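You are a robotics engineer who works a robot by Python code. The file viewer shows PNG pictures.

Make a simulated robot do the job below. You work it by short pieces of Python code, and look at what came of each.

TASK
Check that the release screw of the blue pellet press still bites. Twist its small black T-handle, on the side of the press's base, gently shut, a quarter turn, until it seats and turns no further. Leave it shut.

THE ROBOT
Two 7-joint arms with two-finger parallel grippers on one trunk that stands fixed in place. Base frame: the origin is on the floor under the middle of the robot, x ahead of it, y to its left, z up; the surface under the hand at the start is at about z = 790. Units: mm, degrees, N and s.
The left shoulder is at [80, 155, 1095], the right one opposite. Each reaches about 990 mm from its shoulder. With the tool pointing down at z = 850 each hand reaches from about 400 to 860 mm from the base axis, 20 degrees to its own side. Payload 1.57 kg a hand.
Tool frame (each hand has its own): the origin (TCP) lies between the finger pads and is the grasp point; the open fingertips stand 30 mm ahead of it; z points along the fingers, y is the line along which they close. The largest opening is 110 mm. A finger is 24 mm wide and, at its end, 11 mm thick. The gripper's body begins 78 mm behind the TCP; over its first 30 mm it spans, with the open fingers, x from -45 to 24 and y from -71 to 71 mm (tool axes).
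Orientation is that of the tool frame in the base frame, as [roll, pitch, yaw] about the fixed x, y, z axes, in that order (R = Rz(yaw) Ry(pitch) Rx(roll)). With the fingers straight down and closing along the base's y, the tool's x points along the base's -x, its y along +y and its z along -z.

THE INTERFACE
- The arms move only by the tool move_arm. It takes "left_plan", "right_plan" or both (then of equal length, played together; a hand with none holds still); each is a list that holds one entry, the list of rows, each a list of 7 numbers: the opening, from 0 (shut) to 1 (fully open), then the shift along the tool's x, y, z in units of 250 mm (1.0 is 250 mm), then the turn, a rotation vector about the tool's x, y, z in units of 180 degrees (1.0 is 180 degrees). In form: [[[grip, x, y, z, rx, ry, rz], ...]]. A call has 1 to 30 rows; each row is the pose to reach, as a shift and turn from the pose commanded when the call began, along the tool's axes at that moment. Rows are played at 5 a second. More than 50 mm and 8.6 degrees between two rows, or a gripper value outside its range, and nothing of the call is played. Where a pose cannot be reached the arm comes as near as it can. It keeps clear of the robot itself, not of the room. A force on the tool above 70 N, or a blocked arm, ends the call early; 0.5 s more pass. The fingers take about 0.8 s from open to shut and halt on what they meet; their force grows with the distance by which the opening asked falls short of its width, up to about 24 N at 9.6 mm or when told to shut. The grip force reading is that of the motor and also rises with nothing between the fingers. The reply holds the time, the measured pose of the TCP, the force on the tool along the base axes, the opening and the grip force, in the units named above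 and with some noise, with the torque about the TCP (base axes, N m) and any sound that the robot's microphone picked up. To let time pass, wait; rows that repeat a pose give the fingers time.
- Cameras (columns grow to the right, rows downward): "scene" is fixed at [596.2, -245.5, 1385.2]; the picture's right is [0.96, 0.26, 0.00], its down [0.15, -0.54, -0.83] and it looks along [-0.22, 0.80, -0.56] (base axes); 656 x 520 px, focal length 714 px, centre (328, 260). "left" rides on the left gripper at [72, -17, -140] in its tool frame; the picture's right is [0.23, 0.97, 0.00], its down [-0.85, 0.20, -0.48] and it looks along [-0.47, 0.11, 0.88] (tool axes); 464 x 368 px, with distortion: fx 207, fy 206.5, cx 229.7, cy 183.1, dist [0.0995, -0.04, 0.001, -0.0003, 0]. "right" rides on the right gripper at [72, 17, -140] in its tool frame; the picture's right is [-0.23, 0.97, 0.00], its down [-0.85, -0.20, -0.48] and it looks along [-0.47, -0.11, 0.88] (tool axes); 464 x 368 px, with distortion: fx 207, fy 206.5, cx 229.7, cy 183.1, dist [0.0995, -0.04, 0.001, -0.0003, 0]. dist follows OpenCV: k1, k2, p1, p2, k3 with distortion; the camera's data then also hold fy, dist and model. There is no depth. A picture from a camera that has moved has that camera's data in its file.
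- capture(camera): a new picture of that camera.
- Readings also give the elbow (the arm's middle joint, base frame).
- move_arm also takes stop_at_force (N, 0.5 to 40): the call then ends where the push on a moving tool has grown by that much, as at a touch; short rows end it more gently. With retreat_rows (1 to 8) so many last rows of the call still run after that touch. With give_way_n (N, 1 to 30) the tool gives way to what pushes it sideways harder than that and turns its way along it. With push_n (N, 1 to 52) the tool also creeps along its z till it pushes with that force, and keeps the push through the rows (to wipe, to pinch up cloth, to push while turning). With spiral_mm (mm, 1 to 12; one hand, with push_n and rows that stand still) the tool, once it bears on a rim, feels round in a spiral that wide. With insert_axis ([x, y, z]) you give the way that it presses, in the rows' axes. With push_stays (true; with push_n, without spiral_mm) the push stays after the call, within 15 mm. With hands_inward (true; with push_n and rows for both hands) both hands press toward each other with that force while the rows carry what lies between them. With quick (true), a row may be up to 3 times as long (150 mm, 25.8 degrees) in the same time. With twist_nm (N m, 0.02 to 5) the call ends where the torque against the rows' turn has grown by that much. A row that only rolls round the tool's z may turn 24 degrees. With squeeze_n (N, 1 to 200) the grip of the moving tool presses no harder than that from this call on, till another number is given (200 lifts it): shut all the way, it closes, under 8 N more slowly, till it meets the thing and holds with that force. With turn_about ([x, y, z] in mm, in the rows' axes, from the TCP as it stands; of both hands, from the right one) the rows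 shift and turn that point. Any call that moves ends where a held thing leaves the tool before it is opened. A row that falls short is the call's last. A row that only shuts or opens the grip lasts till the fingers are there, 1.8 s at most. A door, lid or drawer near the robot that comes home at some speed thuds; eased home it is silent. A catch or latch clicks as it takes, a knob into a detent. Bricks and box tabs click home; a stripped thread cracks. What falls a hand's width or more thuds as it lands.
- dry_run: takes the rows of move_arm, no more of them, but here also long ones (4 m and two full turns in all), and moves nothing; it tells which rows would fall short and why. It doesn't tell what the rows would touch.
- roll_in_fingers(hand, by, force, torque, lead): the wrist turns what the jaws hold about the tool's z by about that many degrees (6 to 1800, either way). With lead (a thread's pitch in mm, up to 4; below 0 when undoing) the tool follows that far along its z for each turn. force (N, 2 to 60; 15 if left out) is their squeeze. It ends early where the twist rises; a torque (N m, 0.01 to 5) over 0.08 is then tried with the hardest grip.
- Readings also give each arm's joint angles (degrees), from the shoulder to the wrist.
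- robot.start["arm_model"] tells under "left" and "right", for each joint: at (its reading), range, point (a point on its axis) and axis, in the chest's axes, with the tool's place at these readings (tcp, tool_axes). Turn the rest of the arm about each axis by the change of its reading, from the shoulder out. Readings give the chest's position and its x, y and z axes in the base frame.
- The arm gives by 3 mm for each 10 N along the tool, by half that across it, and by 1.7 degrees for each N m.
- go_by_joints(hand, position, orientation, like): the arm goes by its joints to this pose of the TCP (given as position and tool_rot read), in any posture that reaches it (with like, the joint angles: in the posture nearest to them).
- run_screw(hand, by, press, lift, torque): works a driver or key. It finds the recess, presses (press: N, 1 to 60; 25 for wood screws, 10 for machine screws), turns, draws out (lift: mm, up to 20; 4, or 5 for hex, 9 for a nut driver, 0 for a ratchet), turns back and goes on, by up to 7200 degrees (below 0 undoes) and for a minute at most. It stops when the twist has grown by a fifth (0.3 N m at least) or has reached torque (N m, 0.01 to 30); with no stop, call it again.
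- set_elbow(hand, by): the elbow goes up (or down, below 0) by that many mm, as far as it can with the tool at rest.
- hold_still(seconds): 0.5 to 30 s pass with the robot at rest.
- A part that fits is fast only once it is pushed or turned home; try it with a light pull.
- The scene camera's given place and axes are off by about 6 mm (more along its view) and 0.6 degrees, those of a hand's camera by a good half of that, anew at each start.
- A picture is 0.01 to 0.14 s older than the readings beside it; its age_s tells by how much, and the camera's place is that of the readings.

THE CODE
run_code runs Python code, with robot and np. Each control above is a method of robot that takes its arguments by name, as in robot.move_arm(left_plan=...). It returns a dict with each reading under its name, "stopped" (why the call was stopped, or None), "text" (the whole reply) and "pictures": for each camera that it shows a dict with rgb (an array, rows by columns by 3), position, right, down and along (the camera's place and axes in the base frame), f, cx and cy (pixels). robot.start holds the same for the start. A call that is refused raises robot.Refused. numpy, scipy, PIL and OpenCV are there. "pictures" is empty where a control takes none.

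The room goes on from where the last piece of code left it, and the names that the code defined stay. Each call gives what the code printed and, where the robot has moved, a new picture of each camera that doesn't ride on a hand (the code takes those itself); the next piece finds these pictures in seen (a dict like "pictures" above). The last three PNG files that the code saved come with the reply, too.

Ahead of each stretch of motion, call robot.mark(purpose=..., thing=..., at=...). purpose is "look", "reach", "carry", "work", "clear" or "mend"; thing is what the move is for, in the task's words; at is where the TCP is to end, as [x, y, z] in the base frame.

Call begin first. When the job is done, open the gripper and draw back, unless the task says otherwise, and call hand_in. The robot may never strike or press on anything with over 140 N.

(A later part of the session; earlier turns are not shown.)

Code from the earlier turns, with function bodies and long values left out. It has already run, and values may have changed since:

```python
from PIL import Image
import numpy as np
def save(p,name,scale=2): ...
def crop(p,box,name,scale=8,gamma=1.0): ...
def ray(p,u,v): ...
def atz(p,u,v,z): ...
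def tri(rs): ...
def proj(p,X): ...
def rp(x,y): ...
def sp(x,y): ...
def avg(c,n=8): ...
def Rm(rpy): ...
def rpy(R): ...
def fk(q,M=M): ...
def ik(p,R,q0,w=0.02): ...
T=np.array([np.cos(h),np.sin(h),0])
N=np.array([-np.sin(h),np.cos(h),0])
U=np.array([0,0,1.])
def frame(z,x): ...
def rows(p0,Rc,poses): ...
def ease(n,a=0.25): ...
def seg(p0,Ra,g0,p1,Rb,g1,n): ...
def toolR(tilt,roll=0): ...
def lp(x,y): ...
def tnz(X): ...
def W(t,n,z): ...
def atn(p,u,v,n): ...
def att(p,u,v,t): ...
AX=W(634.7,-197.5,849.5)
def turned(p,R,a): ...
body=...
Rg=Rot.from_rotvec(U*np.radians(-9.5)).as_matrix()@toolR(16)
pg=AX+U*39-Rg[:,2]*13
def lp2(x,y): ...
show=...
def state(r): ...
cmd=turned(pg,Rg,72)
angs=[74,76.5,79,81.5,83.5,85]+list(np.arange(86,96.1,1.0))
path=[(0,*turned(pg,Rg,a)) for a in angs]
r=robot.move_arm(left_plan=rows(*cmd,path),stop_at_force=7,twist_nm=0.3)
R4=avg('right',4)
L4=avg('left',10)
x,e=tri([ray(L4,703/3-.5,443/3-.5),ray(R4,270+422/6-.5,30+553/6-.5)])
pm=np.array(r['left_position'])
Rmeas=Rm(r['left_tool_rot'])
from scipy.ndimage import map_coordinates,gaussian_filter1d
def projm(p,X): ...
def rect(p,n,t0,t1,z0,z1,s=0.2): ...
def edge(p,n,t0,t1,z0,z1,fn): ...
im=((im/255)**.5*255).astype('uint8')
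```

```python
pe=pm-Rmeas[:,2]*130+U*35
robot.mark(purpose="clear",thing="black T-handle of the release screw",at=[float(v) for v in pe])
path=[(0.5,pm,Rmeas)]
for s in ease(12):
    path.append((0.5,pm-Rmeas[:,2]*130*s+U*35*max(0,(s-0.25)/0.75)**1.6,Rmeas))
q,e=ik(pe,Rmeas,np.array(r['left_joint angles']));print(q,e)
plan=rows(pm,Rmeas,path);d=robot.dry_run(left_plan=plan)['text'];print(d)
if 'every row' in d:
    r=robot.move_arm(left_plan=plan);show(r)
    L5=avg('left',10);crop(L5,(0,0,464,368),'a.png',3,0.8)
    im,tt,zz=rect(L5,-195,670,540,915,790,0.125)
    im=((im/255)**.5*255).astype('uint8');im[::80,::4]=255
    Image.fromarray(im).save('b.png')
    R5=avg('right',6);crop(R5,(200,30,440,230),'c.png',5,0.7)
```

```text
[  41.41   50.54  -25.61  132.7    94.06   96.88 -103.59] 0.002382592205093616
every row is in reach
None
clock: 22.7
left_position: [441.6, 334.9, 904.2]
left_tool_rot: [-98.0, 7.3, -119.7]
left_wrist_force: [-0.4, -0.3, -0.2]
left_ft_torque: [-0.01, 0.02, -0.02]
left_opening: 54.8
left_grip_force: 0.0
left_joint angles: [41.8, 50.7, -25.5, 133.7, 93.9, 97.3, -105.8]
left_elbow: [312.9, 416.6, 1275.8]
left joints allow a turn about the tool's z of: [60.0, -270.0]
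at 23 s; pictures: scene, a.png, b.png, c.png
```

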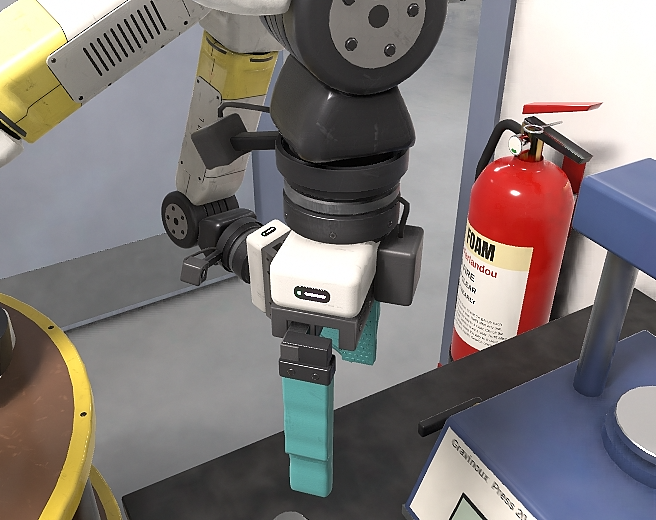

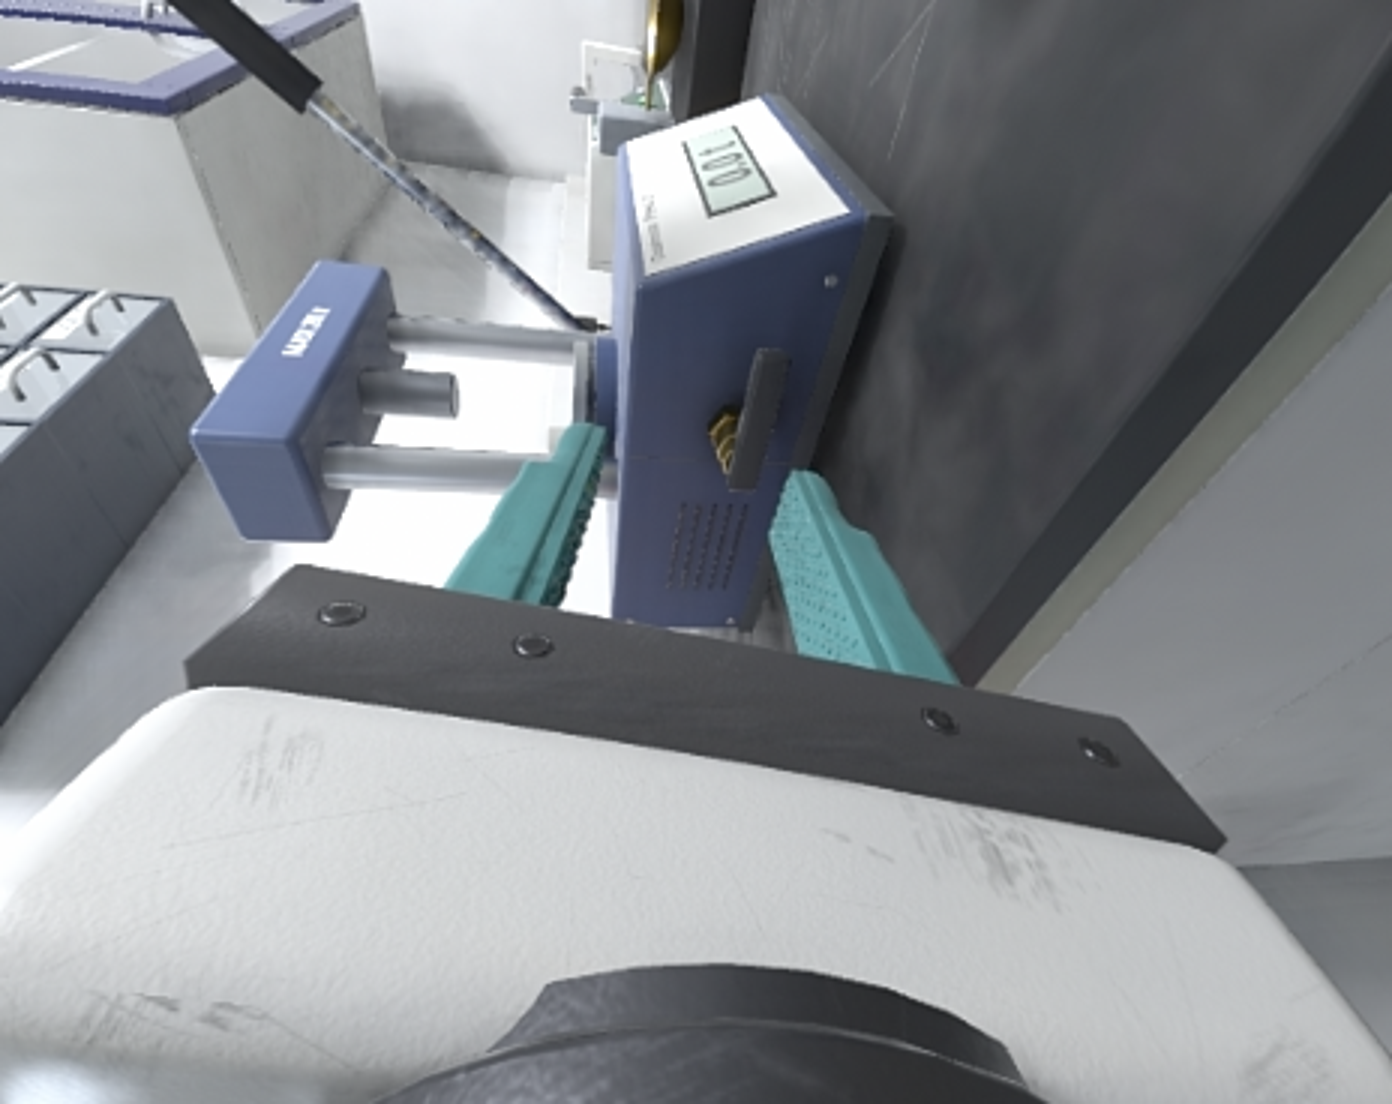

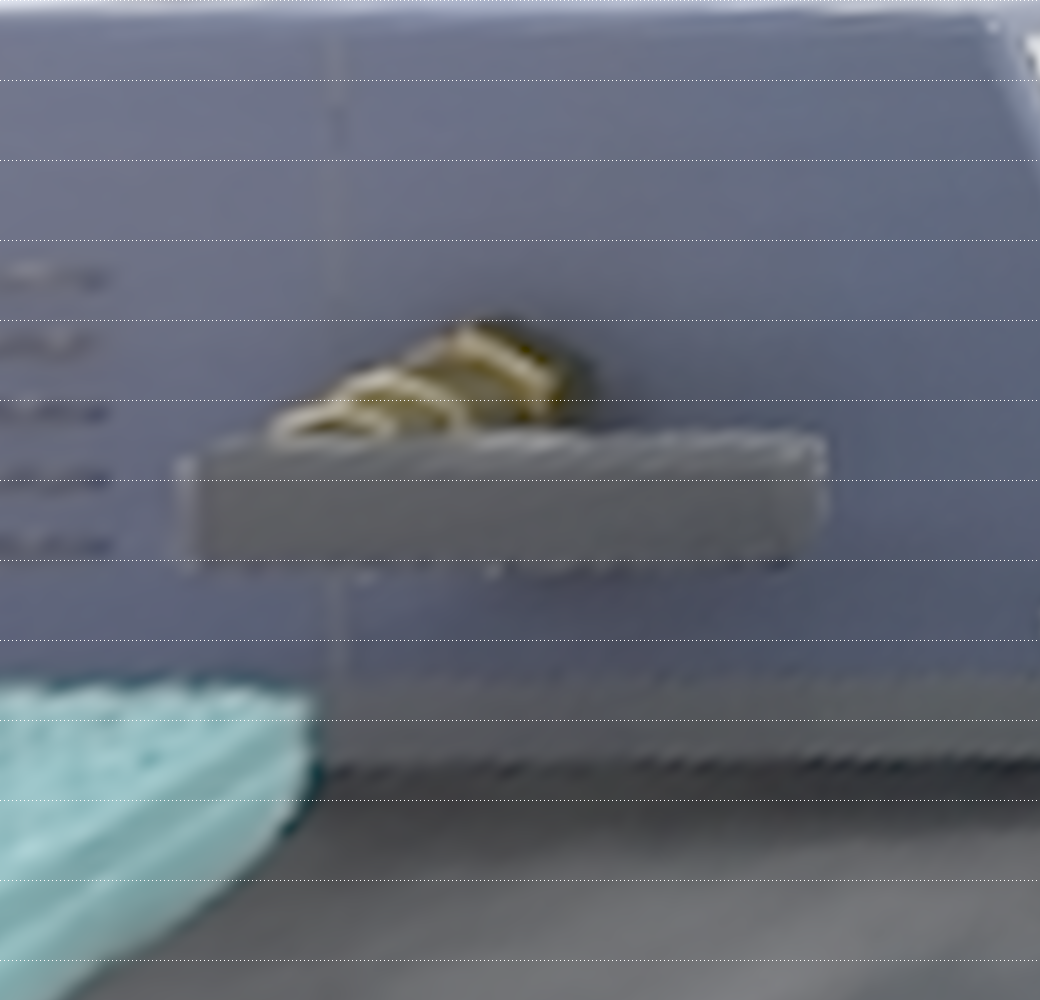

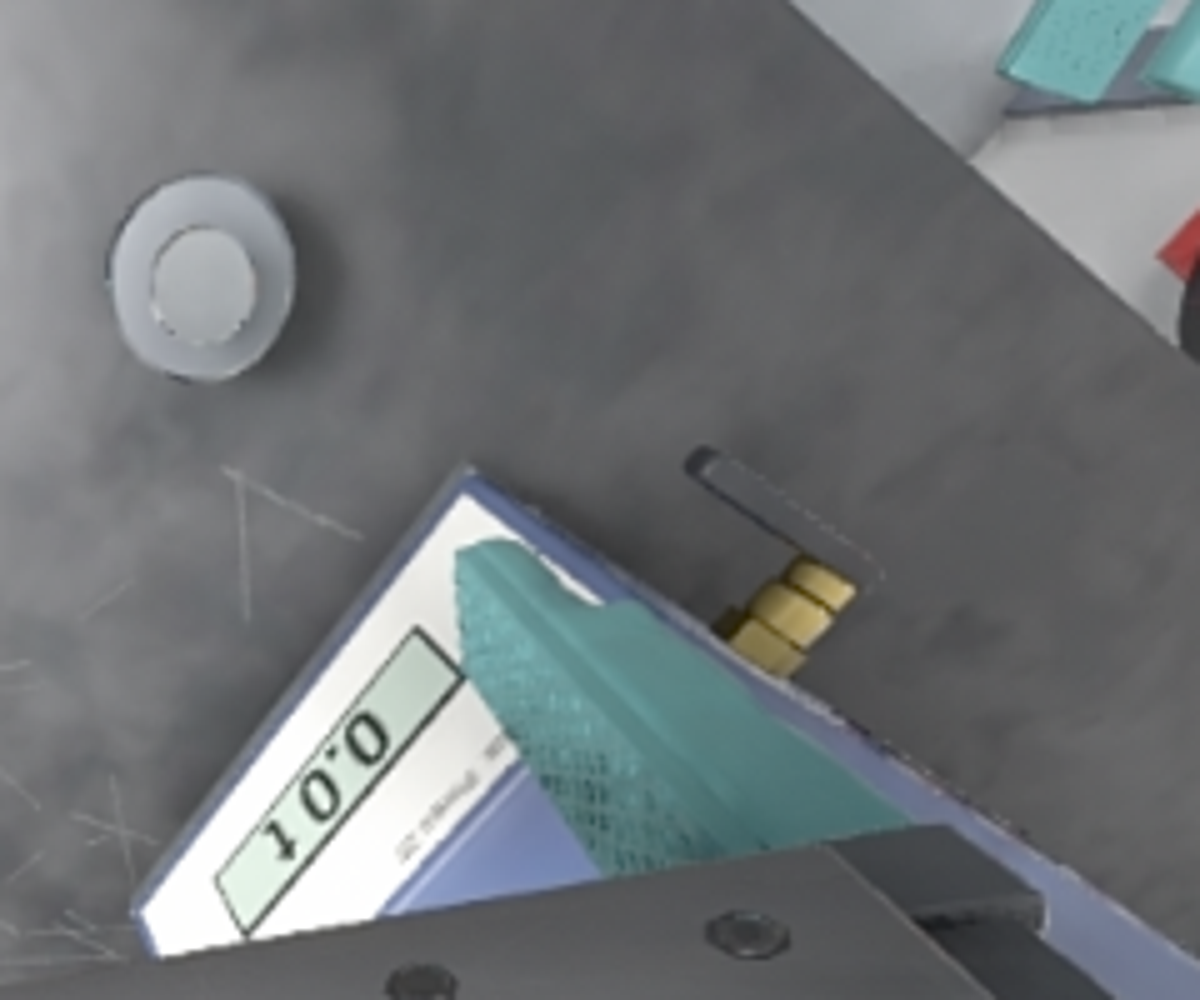

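Request:
hand_in()

```text
Handed in.
```

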